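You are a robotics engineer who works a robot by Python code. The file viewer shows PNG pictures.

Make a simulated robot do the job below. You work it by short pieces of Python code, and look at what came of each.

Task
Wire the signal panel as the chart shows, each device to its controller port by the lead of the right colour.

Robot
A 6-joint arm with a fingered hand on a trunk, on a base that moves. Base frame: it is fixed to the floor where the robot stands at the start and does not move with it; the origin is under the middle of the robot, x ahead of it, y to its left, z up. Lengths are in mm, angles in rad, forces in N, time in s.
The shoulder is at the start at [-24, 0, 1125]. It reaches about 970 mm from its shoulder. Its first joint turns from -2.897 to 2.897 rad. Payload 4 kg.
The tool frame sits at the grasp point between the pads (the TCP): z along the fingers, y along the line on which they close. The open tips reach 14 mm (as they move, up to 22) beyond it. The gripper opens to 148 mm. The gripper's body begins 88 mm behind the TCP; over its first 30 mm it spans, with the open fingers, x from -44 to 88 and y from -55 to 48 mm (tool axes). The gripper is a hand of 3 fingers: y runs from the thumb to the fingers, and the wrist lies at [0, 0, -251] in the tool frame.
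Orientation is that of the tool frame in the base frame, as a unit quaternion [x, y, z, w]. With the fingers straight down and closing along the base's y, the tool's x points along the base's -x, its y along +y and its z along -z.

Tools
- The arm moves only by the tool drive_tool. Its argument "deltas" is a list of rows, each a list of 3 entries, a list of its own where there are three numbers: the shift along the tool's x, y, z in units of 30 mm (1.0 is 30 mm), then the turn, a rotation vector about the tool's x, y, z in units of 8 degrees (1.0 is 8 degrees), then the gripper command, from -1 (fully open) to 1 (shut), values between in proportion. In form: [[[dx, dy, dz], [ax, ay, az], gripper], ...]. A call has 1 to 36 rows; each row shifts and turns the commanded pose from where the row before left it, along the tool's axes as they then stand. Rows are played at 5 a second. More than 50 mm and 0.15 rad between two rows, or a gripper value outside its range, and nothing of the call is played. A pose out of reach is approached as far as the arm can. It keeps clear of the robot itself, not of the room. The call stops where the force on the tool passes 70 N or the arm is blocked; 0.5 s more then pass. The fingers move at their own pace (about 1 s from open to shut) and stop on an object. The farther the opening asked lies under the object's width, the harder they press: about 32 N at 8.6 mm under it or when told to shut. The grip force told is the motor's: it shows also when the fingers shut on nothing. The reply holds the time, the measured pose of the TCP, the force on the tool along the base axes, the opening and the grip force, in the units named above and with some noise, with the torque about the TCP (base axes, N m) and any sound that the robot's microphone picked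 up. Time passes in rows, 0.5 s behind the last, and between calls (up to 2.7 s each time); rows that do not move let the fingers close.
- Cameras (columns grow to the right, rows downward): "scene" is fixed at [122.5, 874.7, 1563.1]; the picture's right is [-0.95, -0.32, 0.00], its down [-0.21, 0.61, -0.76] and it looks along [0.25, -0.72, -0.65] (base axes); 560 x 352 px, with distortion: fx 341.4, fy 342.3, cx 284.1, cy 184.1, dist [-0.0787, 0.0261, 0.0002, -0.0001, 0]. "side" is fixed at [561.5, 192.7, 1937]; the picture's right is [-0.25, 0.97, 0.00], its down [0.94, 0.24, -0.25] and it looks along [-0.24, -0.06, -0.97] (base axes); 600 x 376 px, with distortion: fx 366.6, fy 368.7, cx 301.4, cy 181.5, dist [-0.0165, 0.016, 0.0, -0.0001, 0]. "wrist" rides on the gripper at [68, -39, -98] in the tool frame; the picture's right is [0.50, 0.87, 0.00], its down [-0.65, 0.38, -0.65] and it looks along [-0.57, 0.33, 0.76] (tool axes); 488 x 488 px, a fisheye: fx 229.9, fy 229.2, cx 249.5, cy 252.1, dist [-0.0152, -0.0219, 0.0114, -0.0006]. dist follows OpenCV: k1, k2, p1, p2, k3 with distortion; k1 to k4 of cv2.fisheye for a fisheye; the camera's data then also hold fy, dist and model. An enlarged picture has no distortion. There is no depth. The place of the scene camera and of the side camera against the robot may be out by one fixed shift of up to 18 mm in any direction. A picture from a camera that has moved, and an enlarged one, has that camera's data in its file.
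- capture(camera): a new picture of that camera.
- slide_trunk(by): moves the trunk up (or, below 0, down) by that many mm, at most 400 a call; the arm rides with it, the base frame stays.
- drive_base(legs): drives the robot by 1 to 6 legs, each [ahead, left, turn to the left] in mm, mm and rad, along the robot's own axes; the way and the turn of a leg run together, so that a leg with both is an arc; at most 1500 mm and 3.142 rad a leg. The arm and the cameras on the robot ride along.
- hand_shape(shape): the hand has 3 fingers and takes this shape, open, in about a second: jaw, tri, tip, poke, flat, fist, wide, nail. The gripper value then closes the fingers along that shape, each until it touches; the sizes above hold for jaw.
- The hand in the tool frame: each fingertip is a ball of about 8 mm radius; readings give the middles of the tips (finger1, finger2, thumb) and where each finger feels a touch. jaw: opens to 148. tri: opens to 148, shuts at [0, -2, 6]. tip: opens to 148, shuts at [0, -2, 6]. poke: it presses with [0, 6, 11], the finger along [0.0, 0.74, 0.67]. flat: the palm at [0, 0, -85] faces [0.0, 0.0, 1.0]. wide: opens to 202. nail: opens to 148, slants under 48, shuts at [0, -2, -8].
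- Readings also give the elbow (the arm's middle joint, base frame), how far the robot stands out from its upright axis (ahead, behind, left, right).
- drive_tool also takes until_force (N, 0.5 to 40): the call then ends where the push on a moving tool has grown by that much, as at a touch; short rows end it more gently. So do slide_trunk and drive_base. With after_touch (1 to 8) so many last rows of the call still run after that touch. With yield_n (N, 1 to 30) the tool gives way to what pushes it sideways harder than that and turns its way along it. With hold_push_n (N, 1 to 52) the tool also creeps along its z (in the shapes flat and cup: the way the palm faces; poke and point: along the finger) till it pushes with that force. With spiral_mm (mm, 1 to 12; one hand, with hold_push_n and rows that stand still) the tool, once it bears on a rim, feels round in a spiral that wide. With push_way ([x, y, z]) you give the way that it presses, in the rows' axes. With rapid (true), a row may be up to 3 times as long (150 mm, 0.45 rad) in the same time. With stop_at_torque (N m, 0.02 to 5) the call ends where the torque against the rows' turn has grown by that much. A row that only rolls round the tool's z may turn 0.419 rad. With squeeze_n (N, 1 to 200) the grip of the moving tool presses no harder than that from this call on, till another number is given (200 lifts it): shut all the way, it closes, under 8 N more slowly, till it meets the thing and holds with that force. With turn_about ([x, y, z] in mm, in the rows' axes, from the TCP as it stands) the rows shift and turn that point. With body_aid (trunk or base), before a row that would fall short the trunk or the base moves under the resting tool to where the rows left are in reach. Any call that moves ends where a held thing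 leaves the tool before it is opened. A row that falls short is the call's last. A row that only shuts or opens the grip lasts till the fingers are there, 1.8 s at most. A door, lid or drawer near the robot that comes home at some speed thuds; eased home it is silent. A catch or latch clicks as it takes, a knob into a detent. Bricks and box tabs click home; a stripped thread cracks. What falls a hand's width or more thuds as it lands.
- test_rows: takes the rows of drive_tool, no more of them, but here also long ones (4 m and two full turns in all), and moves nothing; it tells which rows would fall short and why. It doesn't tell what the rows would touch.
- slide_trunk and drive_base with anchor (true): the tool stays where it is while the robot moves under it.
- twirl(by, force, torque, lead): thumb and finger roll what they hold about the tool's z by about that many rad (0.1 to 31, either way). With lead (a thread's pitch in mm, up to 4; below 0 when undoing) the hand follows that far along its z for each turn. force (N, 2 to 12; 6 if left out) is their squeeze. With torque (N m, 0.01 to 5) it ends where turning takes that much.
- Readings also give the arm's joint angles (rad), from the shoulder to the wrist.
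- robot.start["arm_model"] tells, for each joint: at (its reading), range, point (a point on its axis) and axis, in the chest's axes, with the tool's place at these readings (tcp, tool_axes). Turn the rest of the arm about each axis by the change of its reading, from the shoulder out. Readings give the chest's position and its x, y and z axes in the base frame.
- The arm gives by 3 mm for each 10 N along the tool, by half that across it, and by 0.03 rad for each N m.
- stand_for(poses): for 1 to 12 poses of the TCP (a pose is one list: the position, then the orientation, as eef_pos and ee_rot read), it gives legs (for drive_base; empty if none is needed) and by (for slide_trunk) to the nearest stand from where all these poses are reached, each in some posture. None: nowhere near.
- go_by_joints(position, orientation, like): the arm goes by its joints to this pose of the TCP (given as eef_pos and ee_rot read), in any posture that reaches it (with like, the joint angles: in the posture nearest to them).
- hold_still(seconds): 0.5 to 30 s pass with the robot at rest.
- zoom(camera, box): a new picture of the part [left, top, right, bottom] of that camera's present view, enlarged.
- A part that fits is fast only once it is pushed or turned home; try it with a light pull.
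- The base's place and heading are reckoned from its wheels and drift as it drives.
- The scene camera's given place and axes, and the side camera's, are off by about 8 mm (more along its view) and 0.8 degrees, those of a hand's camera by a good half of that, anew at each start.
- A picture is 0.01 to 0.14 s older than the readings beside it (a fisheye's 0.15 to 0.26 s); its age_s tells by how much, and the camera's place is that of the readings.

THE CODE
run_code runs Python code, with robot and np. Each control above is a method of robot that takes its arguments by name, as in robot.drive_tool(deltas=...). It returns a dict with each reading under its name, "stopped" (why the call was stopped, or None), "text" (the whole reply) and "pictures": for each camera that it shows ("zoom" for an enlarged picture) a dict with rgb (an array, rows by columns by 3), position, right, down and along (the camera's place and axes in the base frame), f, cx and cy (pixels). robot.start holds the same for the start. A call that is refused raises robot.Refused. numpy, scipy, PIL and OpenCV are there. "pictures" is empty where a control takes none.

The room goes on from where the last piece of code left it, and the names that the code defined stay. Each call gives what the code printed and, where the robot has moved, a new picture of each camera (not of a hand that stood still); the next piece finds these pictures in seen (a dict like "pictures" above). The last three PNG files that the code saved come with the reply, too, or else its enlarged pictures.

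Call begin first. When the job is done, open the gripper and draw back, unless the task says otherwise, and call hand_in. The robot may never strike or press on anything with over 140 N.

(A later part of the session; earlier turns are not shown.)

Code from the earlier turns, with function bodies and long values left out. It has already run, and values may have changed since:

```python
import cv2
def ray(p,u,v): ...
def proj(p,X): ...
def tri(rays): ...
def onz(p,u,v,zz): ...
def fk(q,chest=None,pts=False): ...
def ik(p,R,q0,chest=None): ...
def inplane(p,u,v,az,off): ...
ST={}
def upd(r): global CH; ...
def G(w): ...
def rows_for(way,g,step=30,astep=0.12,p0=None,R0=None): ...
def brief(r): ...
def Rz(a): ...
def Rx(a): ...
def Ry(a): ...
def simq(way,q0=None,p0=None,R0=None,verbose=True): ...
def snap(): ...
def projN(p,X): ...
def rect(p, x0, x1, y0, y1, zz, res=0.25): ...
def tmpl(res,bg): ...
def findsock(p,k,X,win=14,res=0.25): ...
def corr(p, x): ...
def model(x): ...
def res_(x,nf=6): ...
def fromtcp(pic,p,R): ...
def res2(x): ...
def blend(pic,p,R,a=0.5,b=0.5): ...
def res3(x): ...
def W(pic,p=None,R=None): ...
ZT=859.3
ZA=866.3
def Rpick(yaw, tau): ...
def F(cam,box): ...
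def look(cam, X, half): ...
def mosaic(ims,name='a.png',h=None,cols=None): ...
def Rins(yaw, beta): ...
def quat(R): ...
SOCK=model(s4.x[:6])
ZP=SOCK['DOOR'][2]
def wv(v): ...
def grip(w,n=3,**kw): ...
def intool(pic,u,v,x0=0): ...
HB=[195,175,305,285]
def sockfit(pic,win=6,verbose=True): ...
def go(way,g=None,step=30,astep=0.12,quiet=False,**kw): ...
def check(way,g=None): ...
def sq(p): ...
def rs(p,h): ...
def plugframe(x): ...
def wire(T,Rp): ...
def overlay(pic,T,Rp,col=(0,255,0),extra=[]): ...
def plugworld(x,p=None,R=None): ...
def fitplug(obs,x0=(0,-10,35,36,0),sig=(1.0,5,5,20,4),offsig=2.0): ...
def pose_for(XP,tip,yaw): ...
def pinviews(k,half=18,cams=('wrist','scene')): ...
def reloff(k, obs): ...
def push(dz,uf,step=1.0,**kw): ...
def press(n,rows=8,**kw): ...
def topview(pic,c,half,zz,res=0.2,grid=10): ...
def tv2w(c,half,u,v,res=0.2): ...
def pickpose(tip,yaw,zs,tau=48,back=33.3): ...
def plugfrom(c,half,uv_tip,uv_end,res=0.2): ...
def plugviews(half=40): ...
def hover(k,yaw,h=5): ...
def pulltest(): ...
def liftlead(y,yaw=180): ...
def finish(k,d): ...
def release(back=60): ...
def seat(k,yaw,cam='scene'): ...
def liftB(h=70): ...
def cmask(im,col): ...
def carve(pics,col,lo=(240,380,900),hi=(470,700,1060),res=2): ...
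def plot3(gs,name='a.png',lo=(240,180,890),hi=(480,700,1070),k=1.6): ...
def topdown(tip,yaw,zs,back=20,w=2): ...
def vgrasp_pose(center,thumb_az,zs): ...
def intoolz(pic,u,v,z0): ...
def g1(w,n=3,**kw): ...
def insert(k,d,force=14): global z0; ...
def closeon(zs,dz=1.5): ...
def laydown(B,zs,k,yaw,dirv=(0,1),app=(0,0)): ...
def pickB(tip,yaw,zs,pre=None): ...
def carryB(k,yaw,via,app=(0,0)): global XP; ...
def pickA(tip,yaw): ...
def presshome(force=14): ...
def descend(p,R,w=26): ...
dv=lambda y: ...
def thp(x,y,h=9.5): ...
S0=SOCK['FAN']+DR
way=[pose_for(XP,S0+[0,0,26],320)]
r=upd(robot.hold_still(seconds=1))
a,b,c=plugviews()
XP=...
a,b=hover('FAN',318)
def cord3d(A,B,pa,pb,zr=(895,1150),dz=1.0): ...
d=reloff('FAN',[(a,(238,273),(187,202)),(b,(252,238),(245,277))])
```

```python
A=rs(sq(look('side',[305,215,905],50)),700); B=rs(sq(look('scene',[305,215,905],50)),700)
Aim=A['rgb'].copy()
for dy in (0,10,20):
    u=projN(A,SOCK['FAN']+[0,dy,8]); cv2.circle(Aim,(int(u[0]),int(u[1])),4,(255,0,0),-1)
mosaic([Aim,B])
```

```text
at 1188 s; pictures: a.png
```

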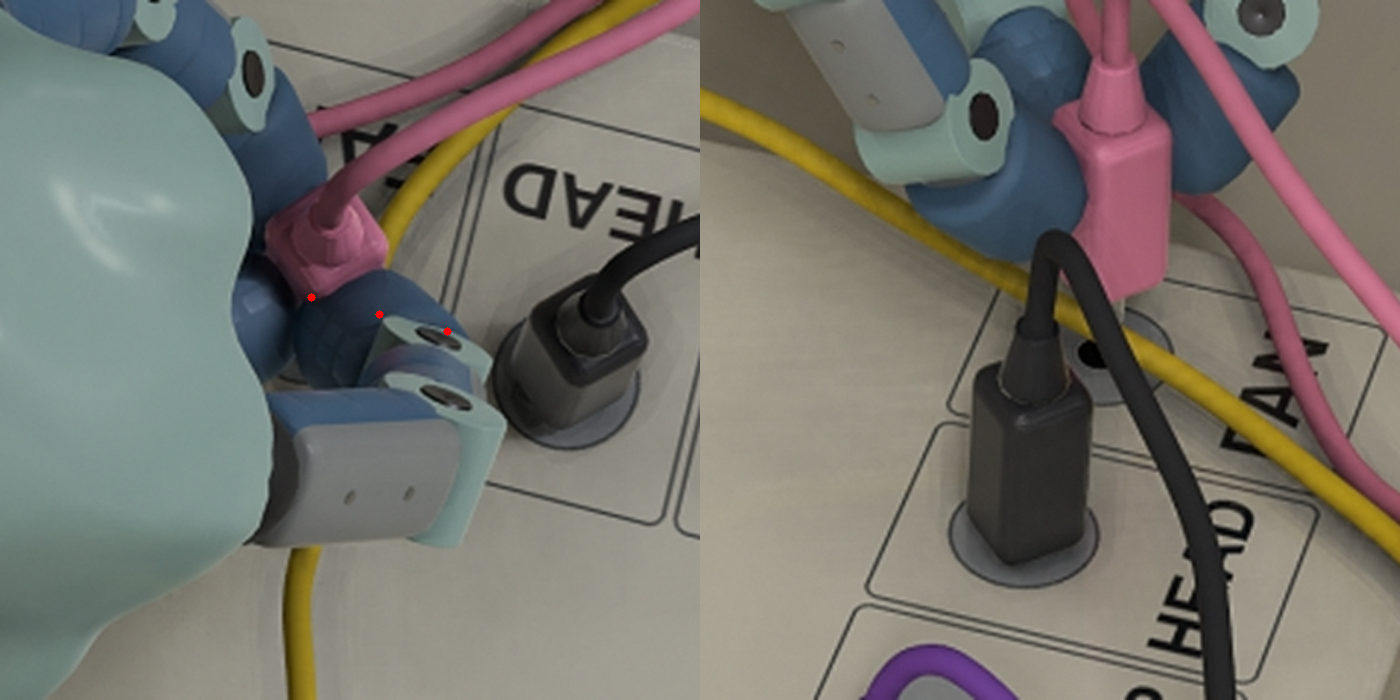

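```python
R=ST['R'].copy(); p0=ST['p'].copy()
pc=p0+[-d[0],-d[1],0]; dz=d[2]-2.2-2.0
r=go([(pc+[0,-3,0],R),(pc+[0,-3,-dz],R)],step=1.5,quiet=True)
r=go([(pc+[3,13,-dz],R)],step=2,until_force=3)
r=upd(robot.hold_still(seconds=1.5))
r=go([(pc+[0,0,-dz],R)],step=2,quiet=True); r=go([(pc+[0,0,-dz+1.5],R)],step=1)
r=upd(robot.hold_still(seconds=1)); print(r.get('touch'))
a,b=pinviews('FAN'); A=rs(sq(look('side',[305,215,905],50)),488)
Aim=A['rgb'].copy()
for dy in (0,10,20):
    u=projN(A,SOCK['FAN']+[0,dy,8]); cv2.circle(Aim,(int(u[0]),int(u[1])),3,(255,0,0),-1)
mosaic([a,b,Aim])
```

```text
p [312.0, 210.4, 933.6] F [-0.4, 0.9, -0.4] w 6.5 gf 15.0 q [ 0.18  0.45  0.    2.01  0.36  1.08 -2.86]  {}
  p [310.3, 198.1, 933.0] F [1.1, -0.4, 0.5] w 6.5 gf 15.5 q [ 0.21  0.45  0.    2.    0.35  1.09 -2.88]  {}
[[7.1, 4.6, 4.7], [-7.2, 5.0, 5.3], [-0.2, 1.8, 5.4]]
at 1196 s; pictures: scene, wrist, side, a.png
```

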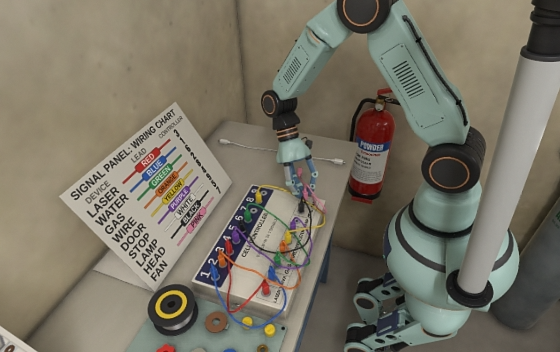

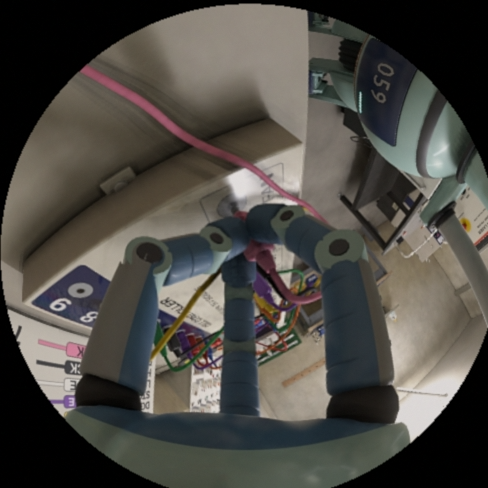

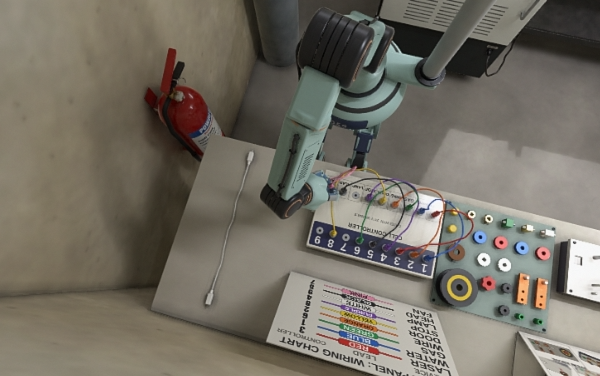

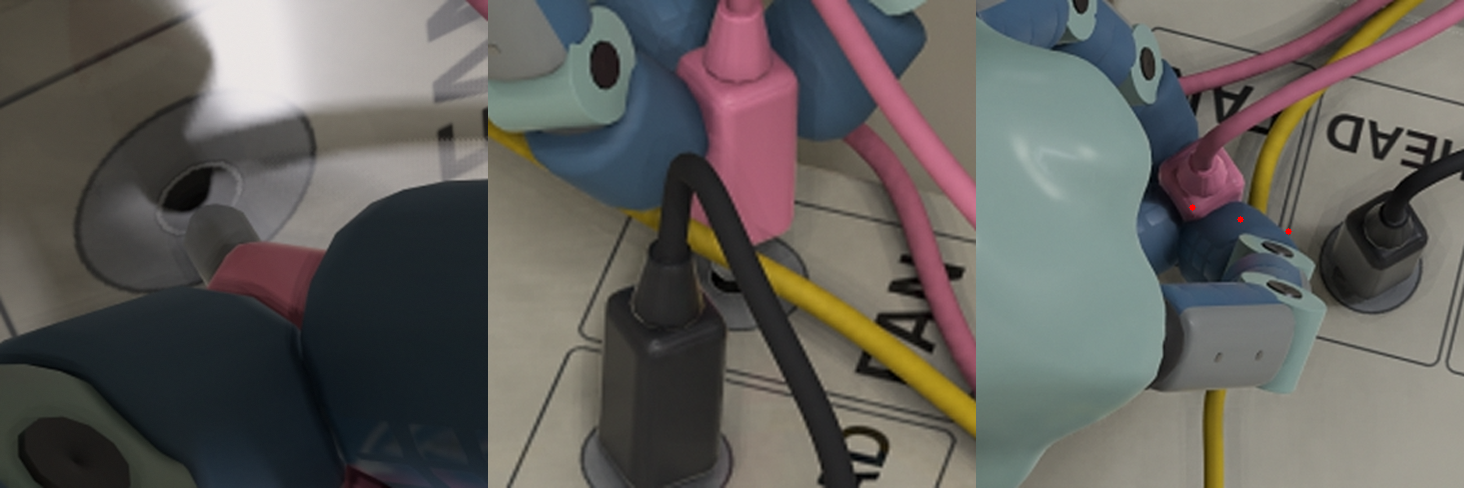

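```python
H=onz(a,200,200,ZP); P=onz(a,219,236,ZP+5.4); d1=np.r_[(P-H)[:2],5.4]; print(d1)
d2=reloff('FAN',[(a,(219,236),(200,200)),(b,(245,262),(245,277))])
d=(d1+d2)/2; print(d)
ok=finish('FAN',d); print(ok)
```

```text
[ 0.6  -1.78  5.4 ]
   hole seen at [ 0.55 -1.4 ]
   hole seen at [-0.4   0.35]
   pin rel [0.03 0.64 3.51] [0.11500398916808986, 0.11500398916808412]
[ 0.32 -0.57  4.45]
  p [311.6, 199.4, 930.9] F [0.4, -0.8, 1.7] w 6.4 gf 15.1 q [ 0.21  0.46  0.    2.    0.35  1.08 -2.87] STOP:stopped in row 5: the force on the tool changed by as much as was asked; the commanded pose now lies on the row's line, as far along as the tool got {}
    ['moment: [-0.04, 0.01, -0.01]', 'touch: [[6.8, 5.5, 4.8], [-7.1, 5.1, 5.5], [-0.2, 2.8, 6.8]]']
depth -0.2
NOT ENTERED
snap: False
False
at 1198 s; pictures: scene, wrist, side, a.png
```

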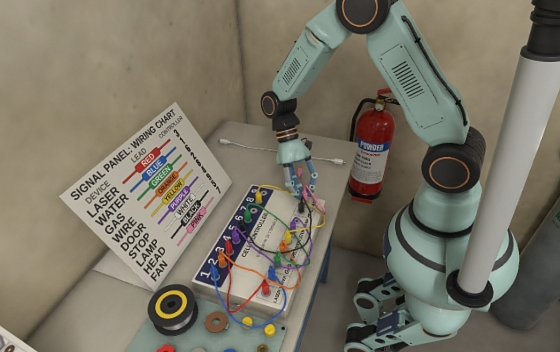

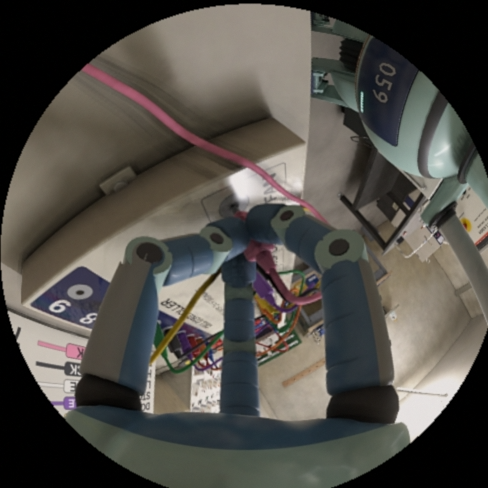

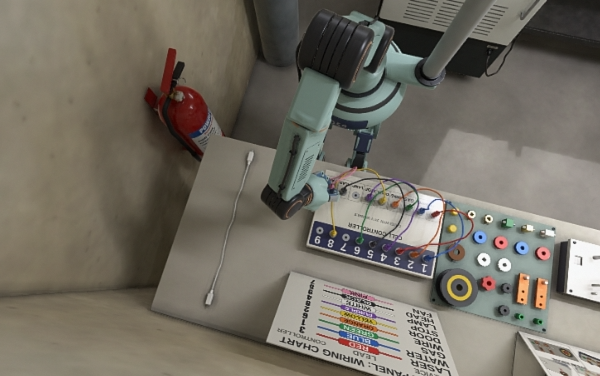

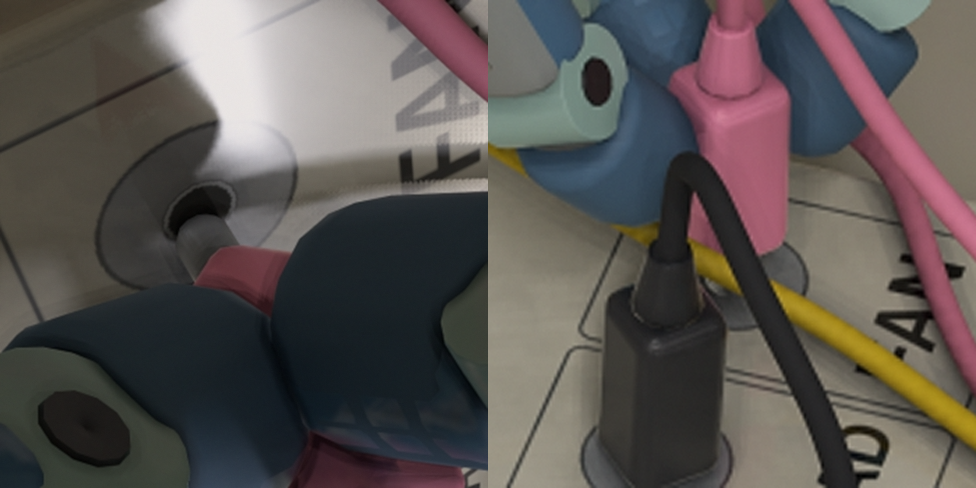

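```python
a,b=pinviews('FAN',22)
for zz in (1.2,1.8,2.2):
    H=onz(a,200,211,ZP); P=onz(a,202,239,ZP+zz); print(zz,(P-H)[:2])
```

```text
1.2 [0.84 2.38]
1.8 [0.98 1.6 ]
2.2 [1.08 1.09]
at 1198 s; pictures: 1119_zoom.png, 1120_zoom.png
```

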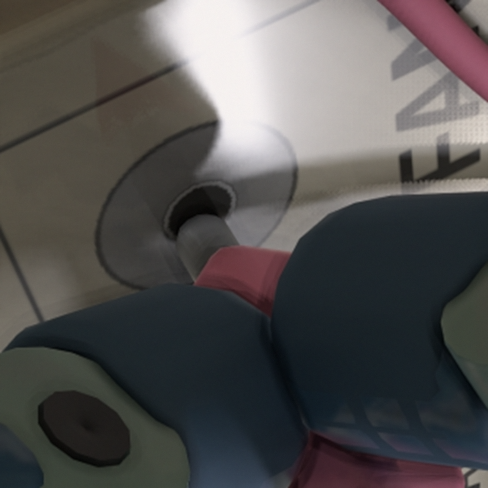

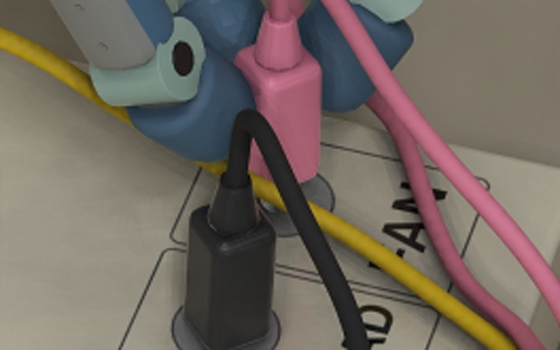

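```python
ok=finish('FAN',np.array([1.0,1.5,2.0])); print(ok)
```

```text
p [310.1, 197.5, 928.2] F [0.0, -0.6, 0.9] w 6.4 gf 14.9 q [ 0.21  0.46  0.    2.01  0.35  1.08 -2.88] STOP:stopped in row 8: the force on the tool changed by as much as was asked; the commanded pose now lies on the row's line, as far along as the tool got {}
    ['moment: [-0.01, 0.01, -0.04]', 'touch: [[7.4, 4.4, 5.1], [-7.1, 4.7, 5.2], [-0.2, 2.4, 6.4]]']
depth 2.9
  p [309.9, 197.4, 924.6] F [1.51, -1.47, 8.54] w 6.8 gf 14.6 q [ 0.21  0.47  0.    2.    0.36  1.07 -2.88]  {}
    ['moment: [0.03, 0.05, 0.02]', 'fingertips: [[11.7, 5.2, 4.6], [-11.7, 4.5, 4.7], [-0.5, -1.7, 1.9]]', 'touch: [[7.1, 4.8, 4.8], [-7.1, 5.0, 5.0], [-0.2, 2.9, 5.6]]']
depth 6.5
  p [310.4, 196.7, 919.6] F [1.99, -1.7, 10.32] w 7.0 gf 15.2 q [ 0.21  0.48  0.    2.    0.36  1.06 -2.89]  {'heard': 'snap'}
    ['moment: [0.02, 0.09, 0.01]', 'fingertips: [[11.7, 5.2, 4.6], [-11.7, 4.5, 4.7], [0.4, -1.4, 2.0]]', 'touch: [[6.5, 5.4, 5.0], [-6.0, 5.6, 5.4], [-0.4, 2.7, 5.4]]', 'heard: snap']
depth 11.5
snap: True
  p [309.4, 198.3, 921.2] F [0.6, -0.69, -1.96] w 6.5 gf 14.4 q [ 0.21  0.47  0.    2.01  0.36  1.06 -2.88]  {}
  pull: rose 1.6
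  p [309.6, 199.5, 922.1] F [-0.28, -0.01, 0.76] w 23.3 gf 0.0 q [ 0.21  0.47  0.    2.01  0.36  1.06 -2.88]  {}
  tips [[16.7, 10.3, 5.9], [-15.8, 9.7, 5.1], [0.3, -18.5, 5.1]] touch [None, None, [4.1, -18.6, 13.3]]
  p [332.2, 176.2, 1003.3] F [-0.1, 0.3, 0.1] w 23.1 gf 0.0 q [ 0.25  0.36  0.    1.88  0.3   1.28 -2.83]  {}
True
at 1210 s; pictures: scene, wrist, side
```

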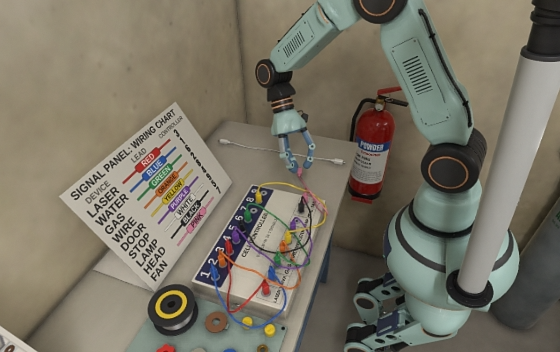

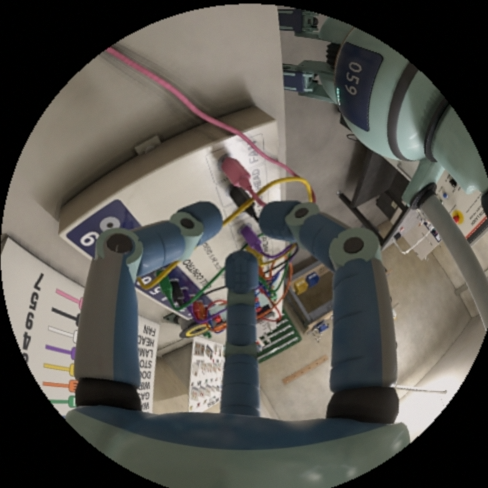

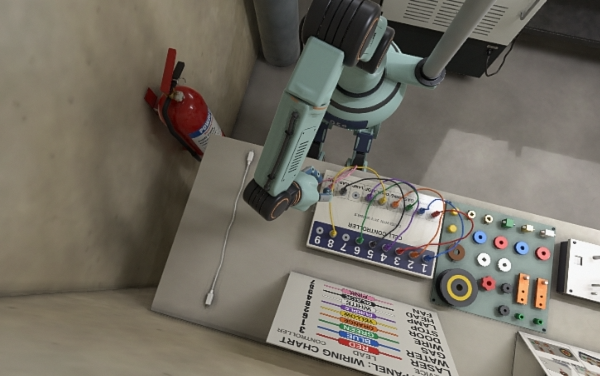

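```python
r=go([([345,200,1080],Rins(305,20)),([360,350,1120],Rins(290,5))],G(26))
c=(365,35); half=50
s1=look('side',[365,35,ZA],70); tv=topview(s1,c,half,ZA)
s2=look('scene',[300,210,910],100); s3=look('side',[300,200,910],120)
mosaic([tv,rs(sq(s2),500),rs(sq(s3),500)])
```

```text
p [360.3, 349.9, 1121.0] F [-0.8, 1.1, 0.2] w 25.0 gf 0.1 q [-0.34  0.03  0.    1.87  0.05  1.12 -1.6 ]  {}
at 1213 s; pictures: scene, wrist, side, a.png
```

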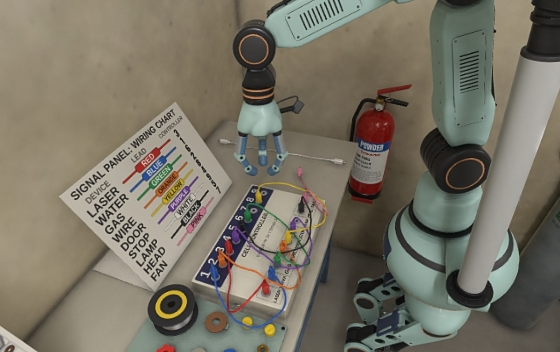

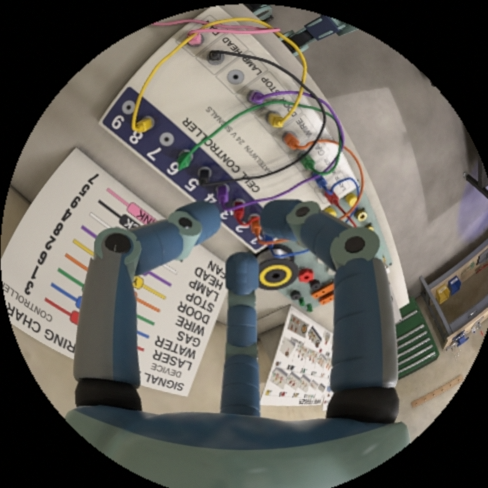

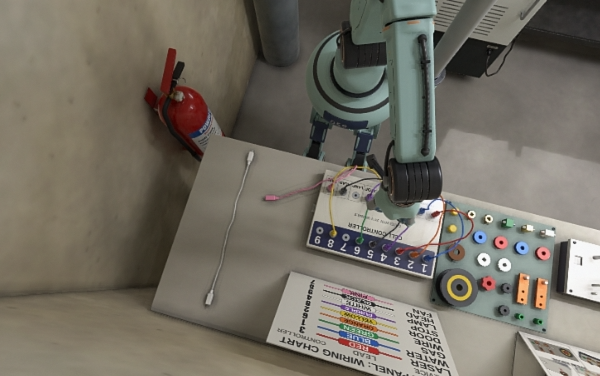

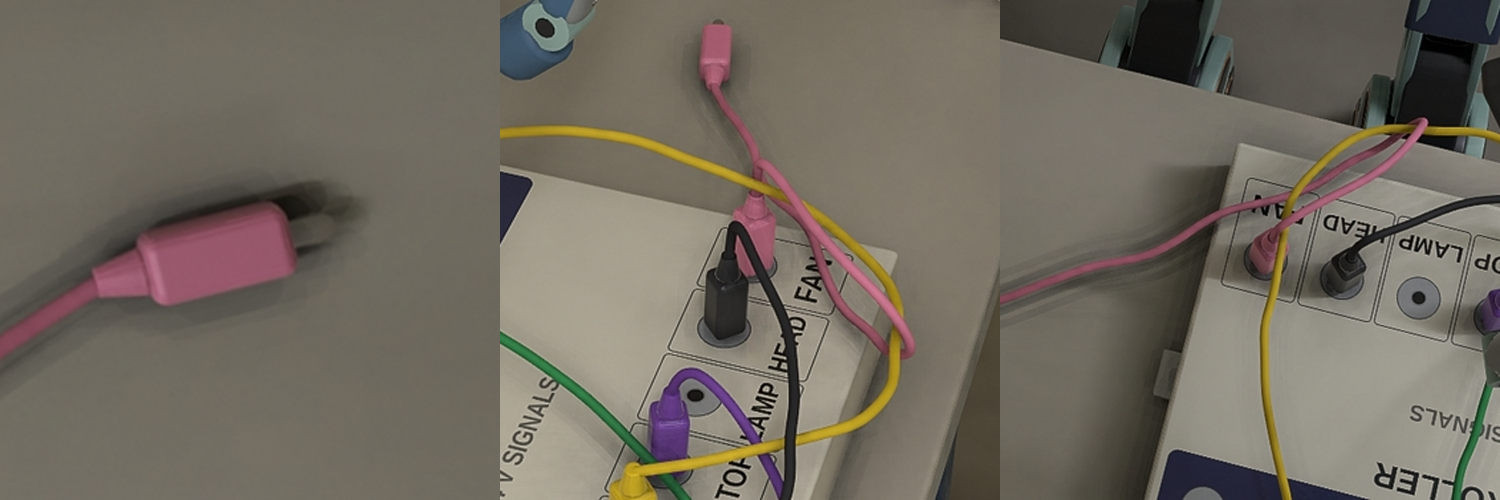

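```python
tip,yaw=plugfrom(c,half,(333,226),(94,283))
A=rs(sq(look('side',[270,240,930],60)),620); B=rs(sq(look('scene',[270,240,930],60)),620); Cw=rs(sq(look('wrist',[270,240,930],60)),620)
mosaic([A,B,Cw])
```

```text
plug tip [369.8  18.4] yaw 283.4 len 49.1
at 1213 s; pictures: a.png
```

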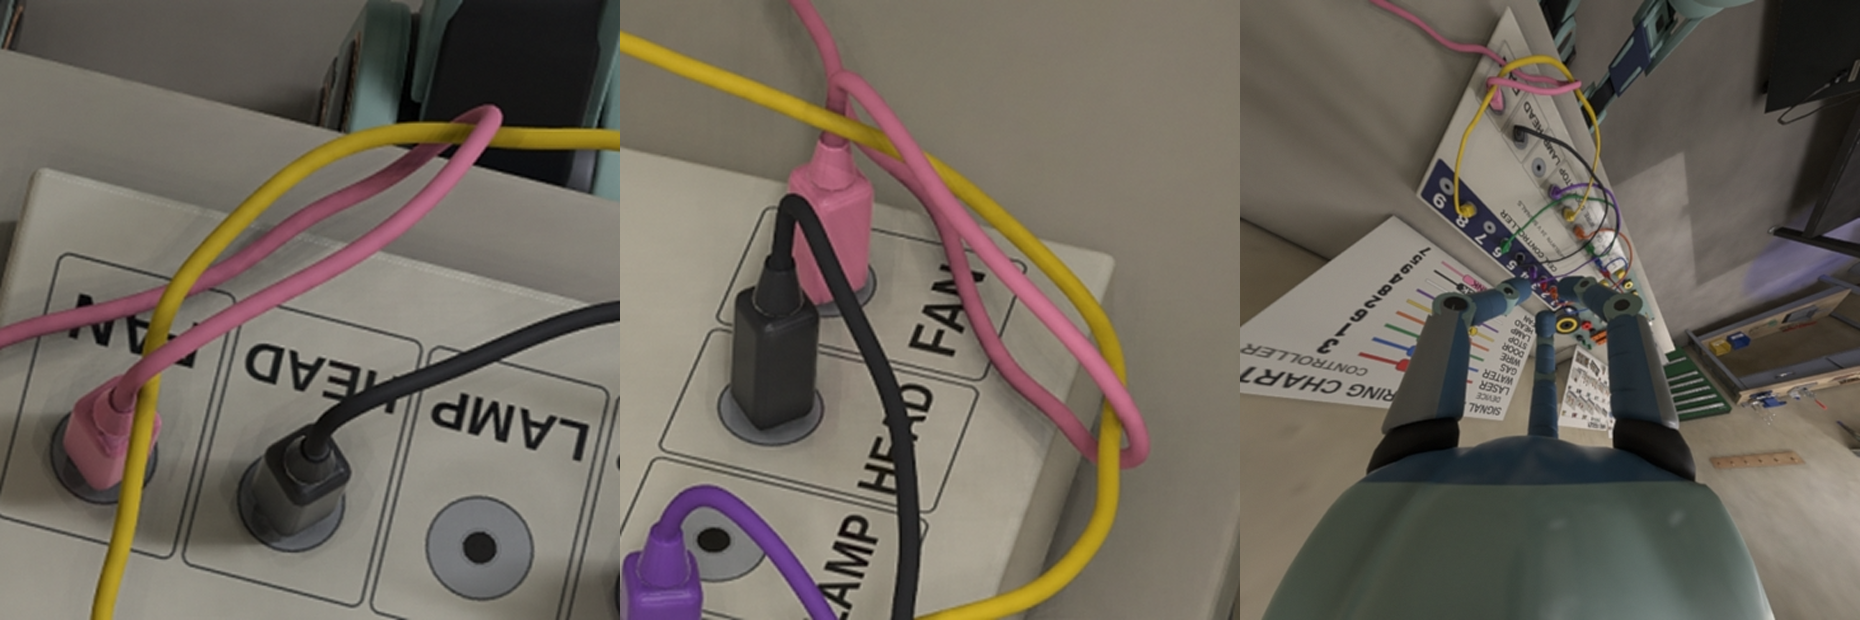

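```python
pre=[([350,200,1110],Rins(288,0))]
ok=pickB(tip,yaw,ZT,pre=pre); print(ok)
if ok:
    a2=F('wrist',HB); ok=liftB(70); print(ok)
    if ok:
        via=[([270,30,980],Rpick(284,25)),([235,40,1040],Rins(285,5)),([245,150,1150],Rins(290,15))]
        if check(via):
            r=go(via,step=12,astep=0.08); r=upd(robot.hold_still(seconds=1)); print(r.get('touch'))
        A=rs(sq(look('side',[280,200,980],150)),620); B=rs(sq(look('scene',[280,200,1000],150)),620); mosaic([A,B])
    else: mosaic([ST['a1'],a2,F('wrist',HB)],h=400)
```

```text
down: off [-0.5   0.65  1.36] F [0.6, -0.5, 4.2] touch [[18.6, 15.5, 12.7], [-17.3, 16.2, 11.9], None]
  p [363.0, 49.7, 877.4] F [-0.21, -0.08, 1.47] w 7.4 gf 6.9 q [-0.09  0.58  0.    2.31 -1.61  0.84 -0.16]  {}
  tips [[11.4, 5.8, 6.1], [-12.4, 7.3, 6.2], [0.3, -7.0, 4.7]] touch [[6.7, 6.8, 4.0], [-8.4, 5.1, 6.2], [0.8, -2.5, 8.7]]
  contact heights [10.4, 10.2, 14.1]
True
  p [362.0, 49.7, 946.8] F [-0.4, -0.1, -0.1] w 6.1 gf 15.4 q [-0.09  0.38  0.    2.33 -1.44  0.84 -0.4 ]  {}
   [[11.3, 5.2, 5.2], [-11.4, 6.9, 5.2], [0.2, -3.9, 4.1]] [[7.5, 5.6, 5.2], [-7.3, 6.2, 6.0], [0.0, 0.5, 6.7]]
True
  p [244.3, 151.1, 1151.6] F [0.3, 0.0, -1.0] w 6.4 gf 15.2 q [ 0.38 -0.25  0.    2.12  0.24  1.34 -2.38]  {}
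[[7.1, 6.6, 4.7], [-7.1, 6.8, 5.0], [0.6, 0.7, 8.1]]
at 1234 s; pictures: scene, wrist, side, a.png
```

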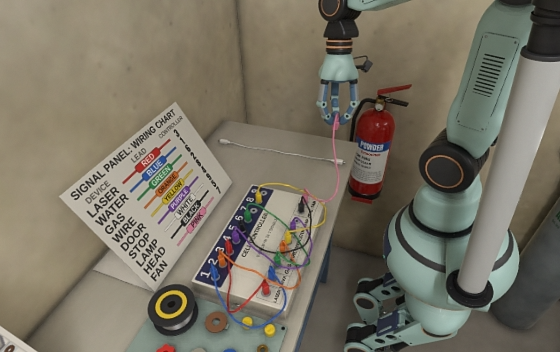

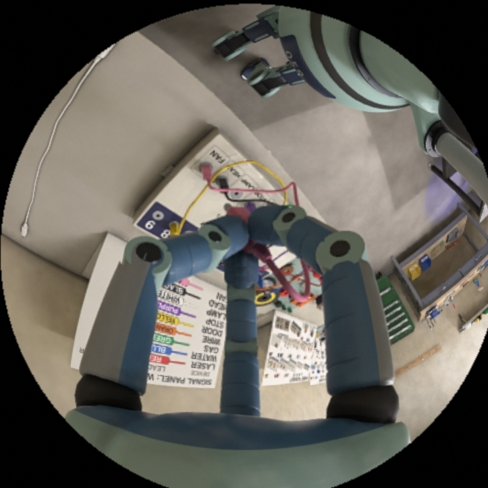

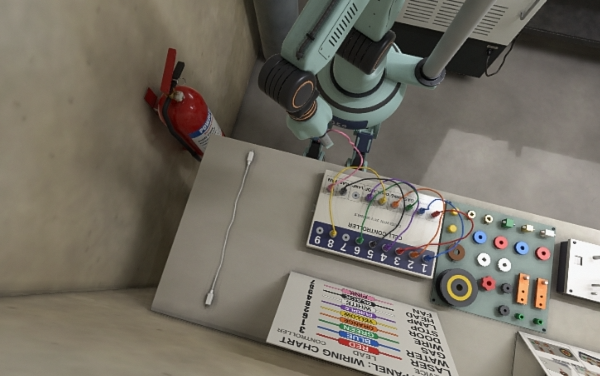

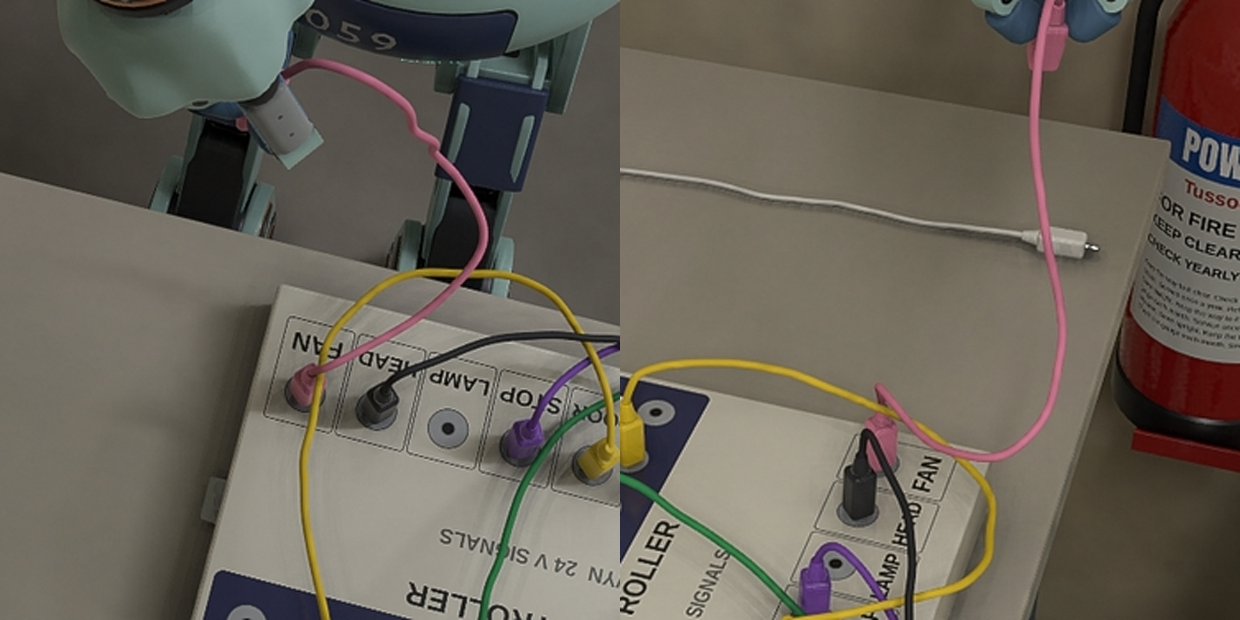

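```python
ok=carryB('7',317,[([290,300,1140],Rins(300,20)),([360,370,1080],Rins(310,28)),([415,320,1040],Rins(317,33))]); print(ok)
a,b,c=plugviews(); mosaic([a,b,c])
```

```text
p [434.7, 275.8, 959.1] F [-0.1, 0.2, 0.1] w 6.8 gf 14.9 q [ 0.04  0.65  0.    1.51  0.4   1.36 -2.62]  {}
   6.8 14.9 [[10.8, 6.4, 4.7], [-11.4, 6.9, 5.2], [0.2, -3.9, 4.1]] [[6.9, 5.8, 5.0], [-6.6, 7.5, 4.8], [-1.1, 0.9, 7.3]]
True
at 1243 s; pictures: scene, wrist, side, a.png
```

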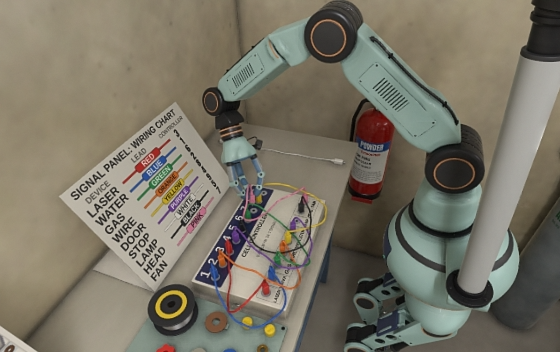

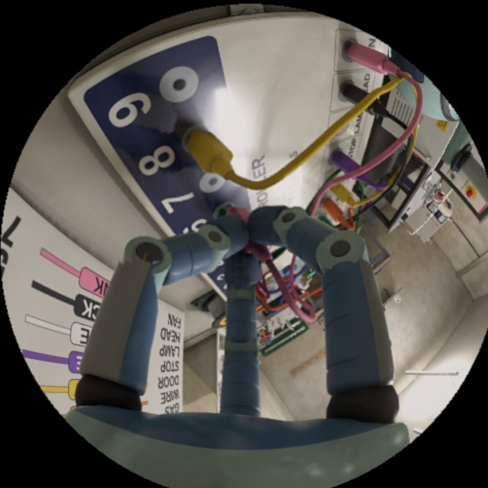

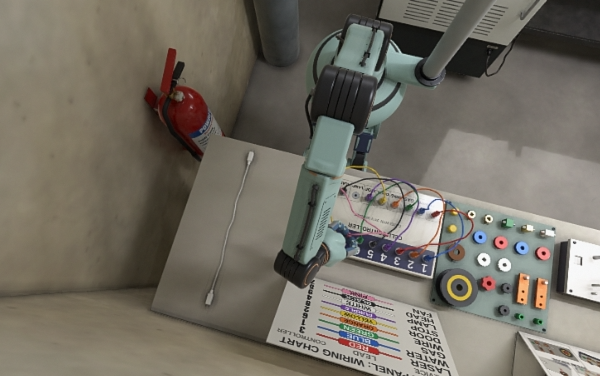

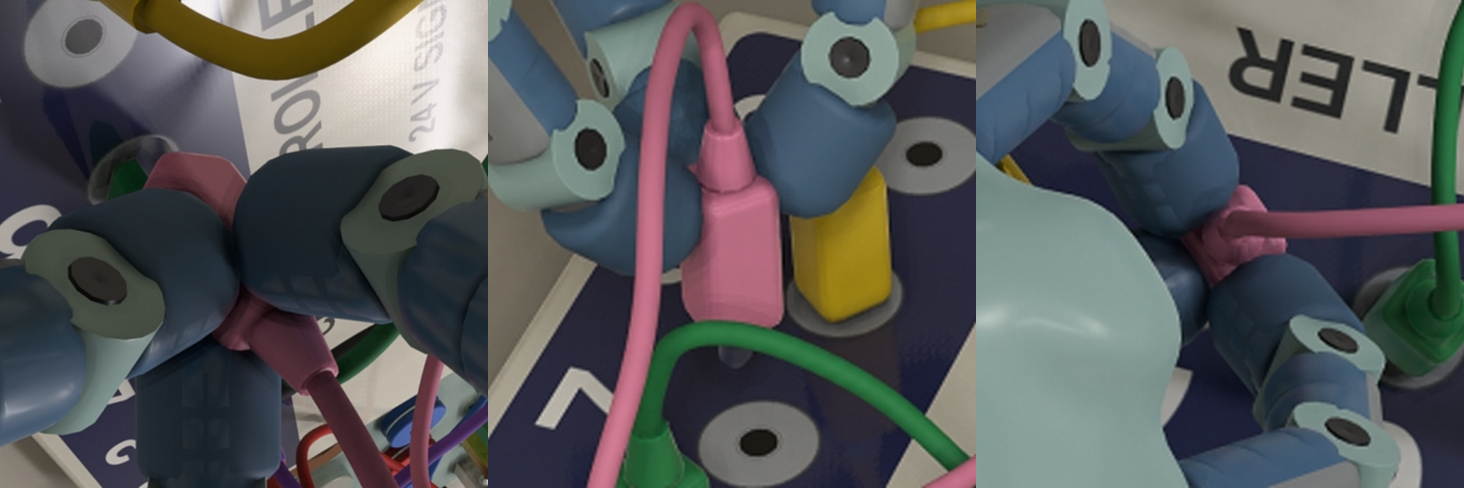

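```python
XP,off=fitplug([(a,2.2,160,153,2.5),(a,49,319,377,1.5),(a,39,275,328,4),(b,2.2,735-488,351,2),(b,39,725-488,180,3),(b,49,722-488,127,2),(c,49,1235-976,222,4)],sig=(1.5,6,6,20,5))
a,b=hover('7',317)
```

```text
plug [-1.51 -9.72 38.78 32.32 -2.98  0.24  0.26 -0.71] res [-0.78  0.08 -0.    0.33  1.21 -1.27  0.56  0.44 -0.03 -1.16 -0.12  0.2   0.25  0.72 -1.01  0.05  0.63 -0.18 -0.6   0.12  0.13 -0.35]
at 1245 s; pictures: scene, wrist, side, a.png
```

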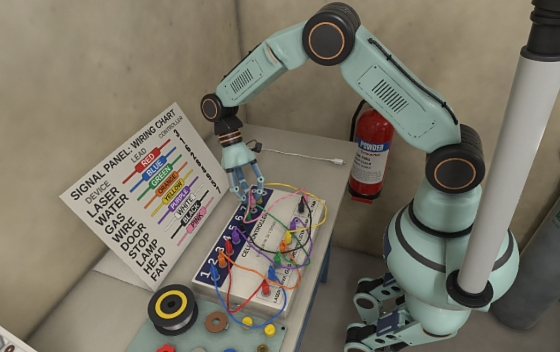

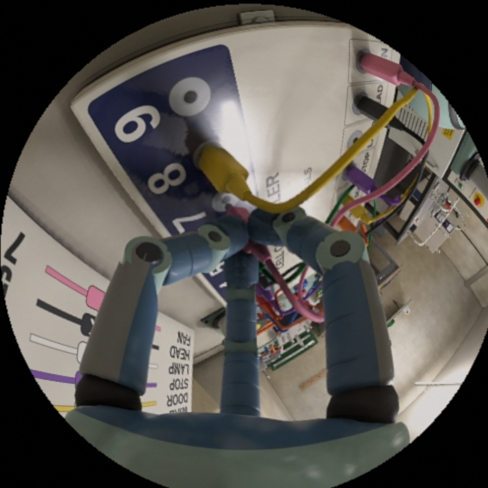

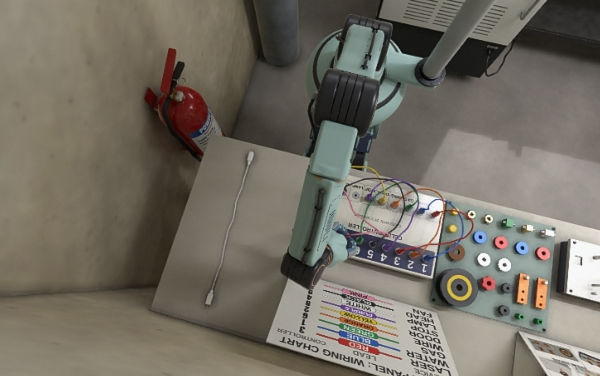

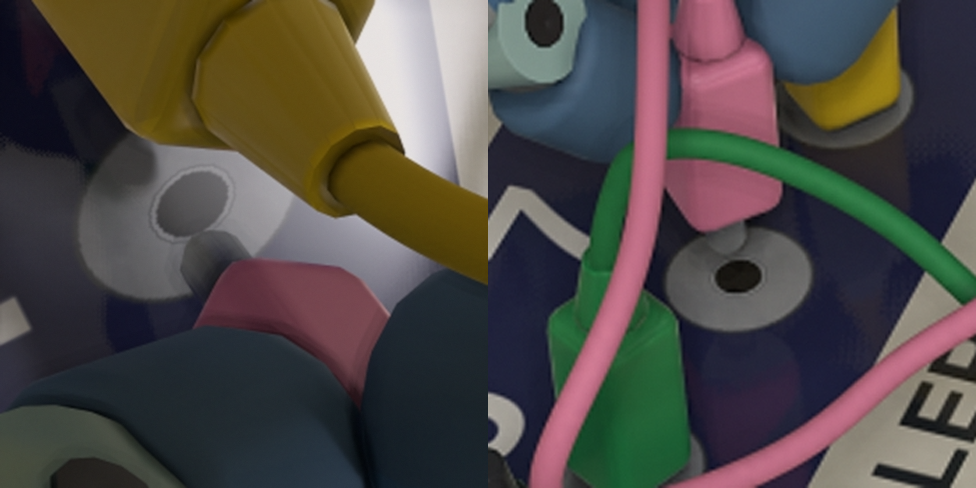

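```python
d=reloff('7',[(a,(211,261),(192,204)),(b,(240,235),(251,276))])
ok=finish('7',d); print(ok)
```

```text
hole seen at [ 0.22 -1.78]
   hole seen at [-0.61  0.13]
   pin rel [ 1.49 -0.62  6.92] [0.10895385571922529, 0.10895385571924375]
  p [434.5, 274.5, 933.7] F [0.8, 0.2, 1.3] w 7.2 gf 15.3 q [ 0.01  0.67  0.    1.52  0.35  1.29 -2.57] STOP:stopped in row 9: the force on the tool changed by as much as was asked; the commanded pose now lies on the row's line, as far along as the tool got {}
    ['moment: [0.0, -0.04, 0.0]', 'touch: [[6.7, 7.5, 4.7], [-7.0, 7.1, 4.4], [0.3, 1.1, 7.0]]']
depth 2.9
  p [434.3, 274.8, 928.4] F [0.83, -0.57, 8.3] w 7.4 gf 14.9 q [ 0.01  0.69  0.    1.52  0.35  1.28 -2.58]  {}
    ['moment: [-0.02, 0.05, 0.07]', 'fingertips: [[11.1, 7.2, 4.7], [-12.9, 7.6, 5.0], [-0.5, -3.0, 3.5]]', 'touch: [[7.6, 7.0, 4.9], [-6.7, 7.1, 5.1], [0.6, 2.4, 7.4]]']
depth 8.2
  p [435.0, 273.5, 925.5] F [1.45, -0.64, 12.1] w 7.6 gf 14.9 q [ 0.02  0.69  0.    1.52  0.35  1.28 -2.58]  {'heard': 'snap'}
    ['moment: [0.11, 0.15, -0.02]', 'fingertips: [[11.1, 7.2, 4.7], [-12.9, 7.6, 5.0], [-0.8, -3.1, 2.8]]', 'touch: [[6.6, 8.3, 4.7], [-6.0, 8.1, 5.0], [0.3, 2.1, 5.4]]', 'heard: snap']
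depth 11.1
snap: True
  p [433.1, 274.0, 927.5] F [0.6, 0.16, -2.27] w 7.0 gf 15.5 q [ 0.01  0.68  0.    1.53  0.35  1.28 -2.58]  {}
  pull: rose 2.0
  p [433.2, 273.9, 928.0] F [0.38, -0.38, -0.34] w 23.4 gf 0.1 q [ 0.01  0.68  0.    1.53  0.35  1.28 -2.58]  {}
  tips [[17.2, 9.8, 5.7], [-17.4, 9.5, 5.7], [0.5, -19.2, 6.1]] touch None
  p [458.5, 253.2, 1008.6] F [1.2, -0.8, -0.7] w 23.1 gf 0.0 q [ 0.05  0.62  0.    1.37  0.32  1.49 -2.53]  {}
True
at 1256 s; pictures: scene, wrist, side
```

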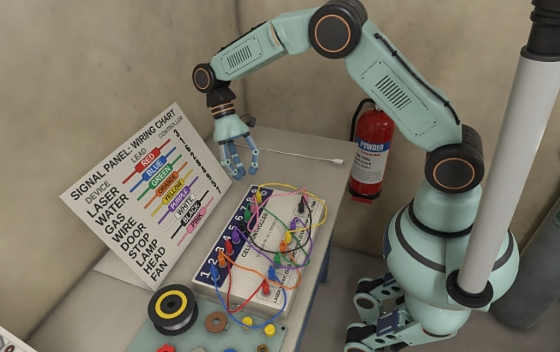

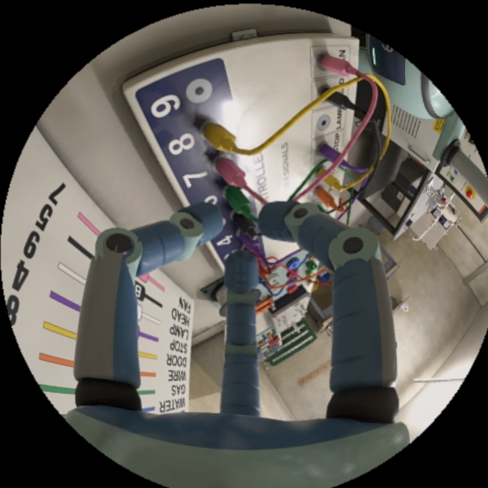

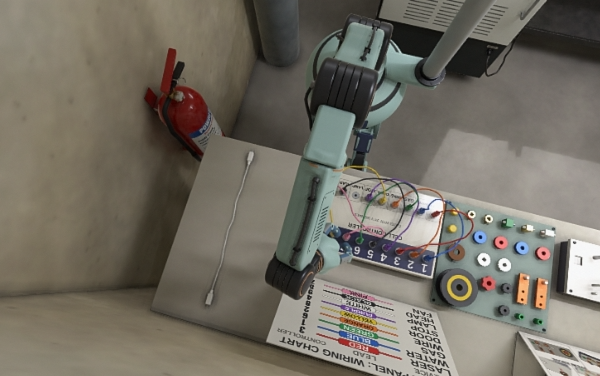

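```python
s3=look('side',[260,-55,ZA],70); tv=topview(s3,(260,-55),50,ZA)
r=go([([430,200,1100],Rins(295,15)),([370,20,1090],Rins(240,0))],G(26))
s1=look('side',[350,280,930],120); s2=look('scene',[350,280,930],110)
mosaic([sq(s1),sq(s2),tv],h=620)
```

```text
p [368.1, 22.5, 1090.3] F [-0.3, -0.5, -0.4] w 27.4 gf 0.0 q [ 0.45  0.1   0.    1.88  0.07  1.04 -1.52]  {}
at 1260 s; pictures: scene, wrist, side, a.png
```

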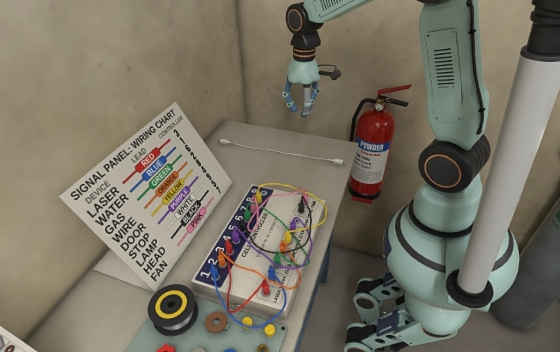

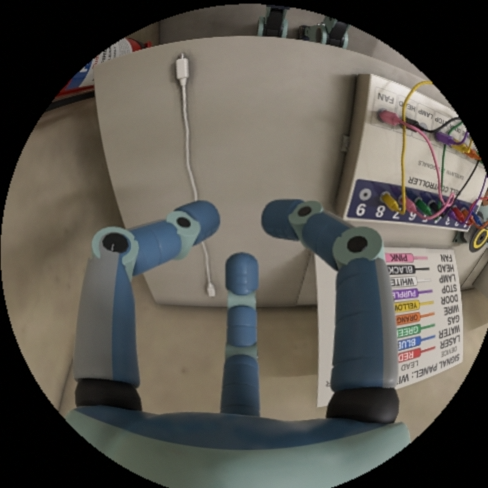

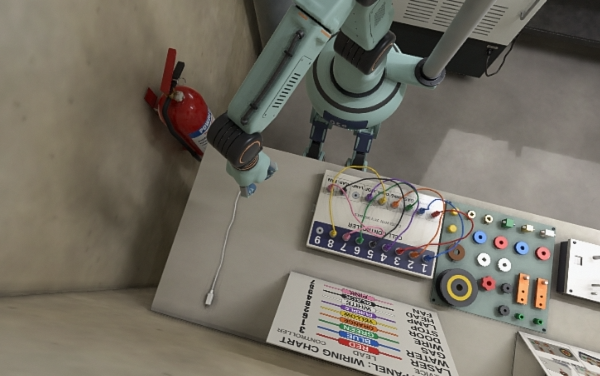

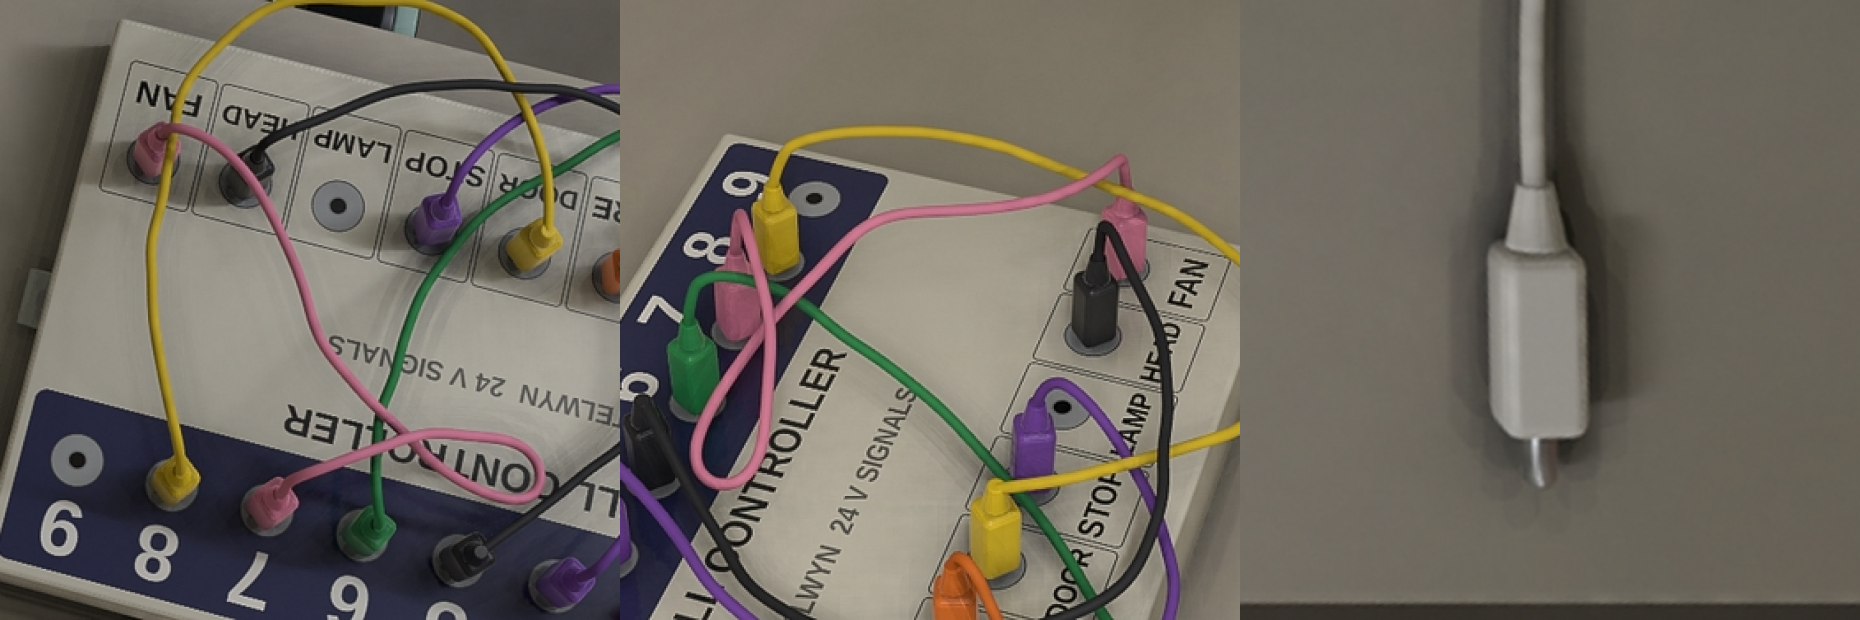

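```python
A=rs(sq(s1),620); B=rs(sq(s2),620)
cord3d(A,B,[(200,135),(240,162),(280,232),(303,290),(322,338),(385,415)],[(502,158),(470,178),(420,200),(340,211),(265,216),(225,243),(180,290),(120,360),(78,430)],zr=(900,1030))
XP=np.array([0,-9,35,34.5,0.])
ok=pickA(np.array([231.3,-53.5]),181.2); print(ok)
if ok:
    ok=liftlead(-50,180); print(ok)
if ok:
    ok=laydown((370,35),ZT,'LAMP',318,app=(-6,3)); print(ok)
    a,b,c=plugviews(); mosaic([a,b,c])
```

```text
(200, 135) [[302.1, 222.3, 962.0]]
(240, 162) [[309.6, 239.1, 966.0]]
(280, 232) [[332.2, 259.6, 967.0]]
(303, 290) [[351.9, 272.6, 969.0]]
(322, 338) [[367.8, 283.2, 970.0]]
(385, 415) [[387.2, 313.4, 956.0]]
  down: off [1.34 1.22 0.66] F [0.7, 0.1, 2.1] touch [[19.4, 16.0, 11.9], [-20.8, 16.8, 10.9], None]
  p [264.5, -53.6, 879.2] F [-0.03, 0.31, 1.24] w 7.8 gf 7.0 q [ 0.47  0.83  0.    1.62 -0.32  1.35 -0.31]  {}
  tips [[11.6, 6.3, 6.6], [-14.2, 6.8, 5.1], [0.2, -7.1, 4.5]] touch [[6.0, 5.5, 6.3], [-8.3, 6.9, 5.3], [0.0, -1.7, 9.0]]
  contact heights [11.6, 11.2, 15.2]
True
  held 6.8 15.4 [[5.9, 6.2, 4.6], [-8.5, 5.5, 4.9], [-0.2, 0.4, 6.9]]
  p [388.3, -49.9, 1334.9] F [0.2, -0.4, -0.3] w 6.2 gf 14.9 q [ 0.68  0.09  0.    1.2   0.22  1.58 -0.66]  {}
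True
  p [311.1, 274.1, 958.8] F [-0.3, 0.0, 0.0] w 6.4 gf 15.0 q [ 0.05  0.41  0.    1.99  0.42  1.15 -2.74]  {}
   6.4 15.0 [[11.5, 5.4, 5.1], [-13.4, 6.4, 4.8], [-0.2, -2.7, 3.3]] [[5.9, 4.5, 5.4], [-8.1, 6.3, 5.5], [-0.1, 2.5, 6.6]]
True
at 1314 s; pictures: scene, wrist, side, a.png
```

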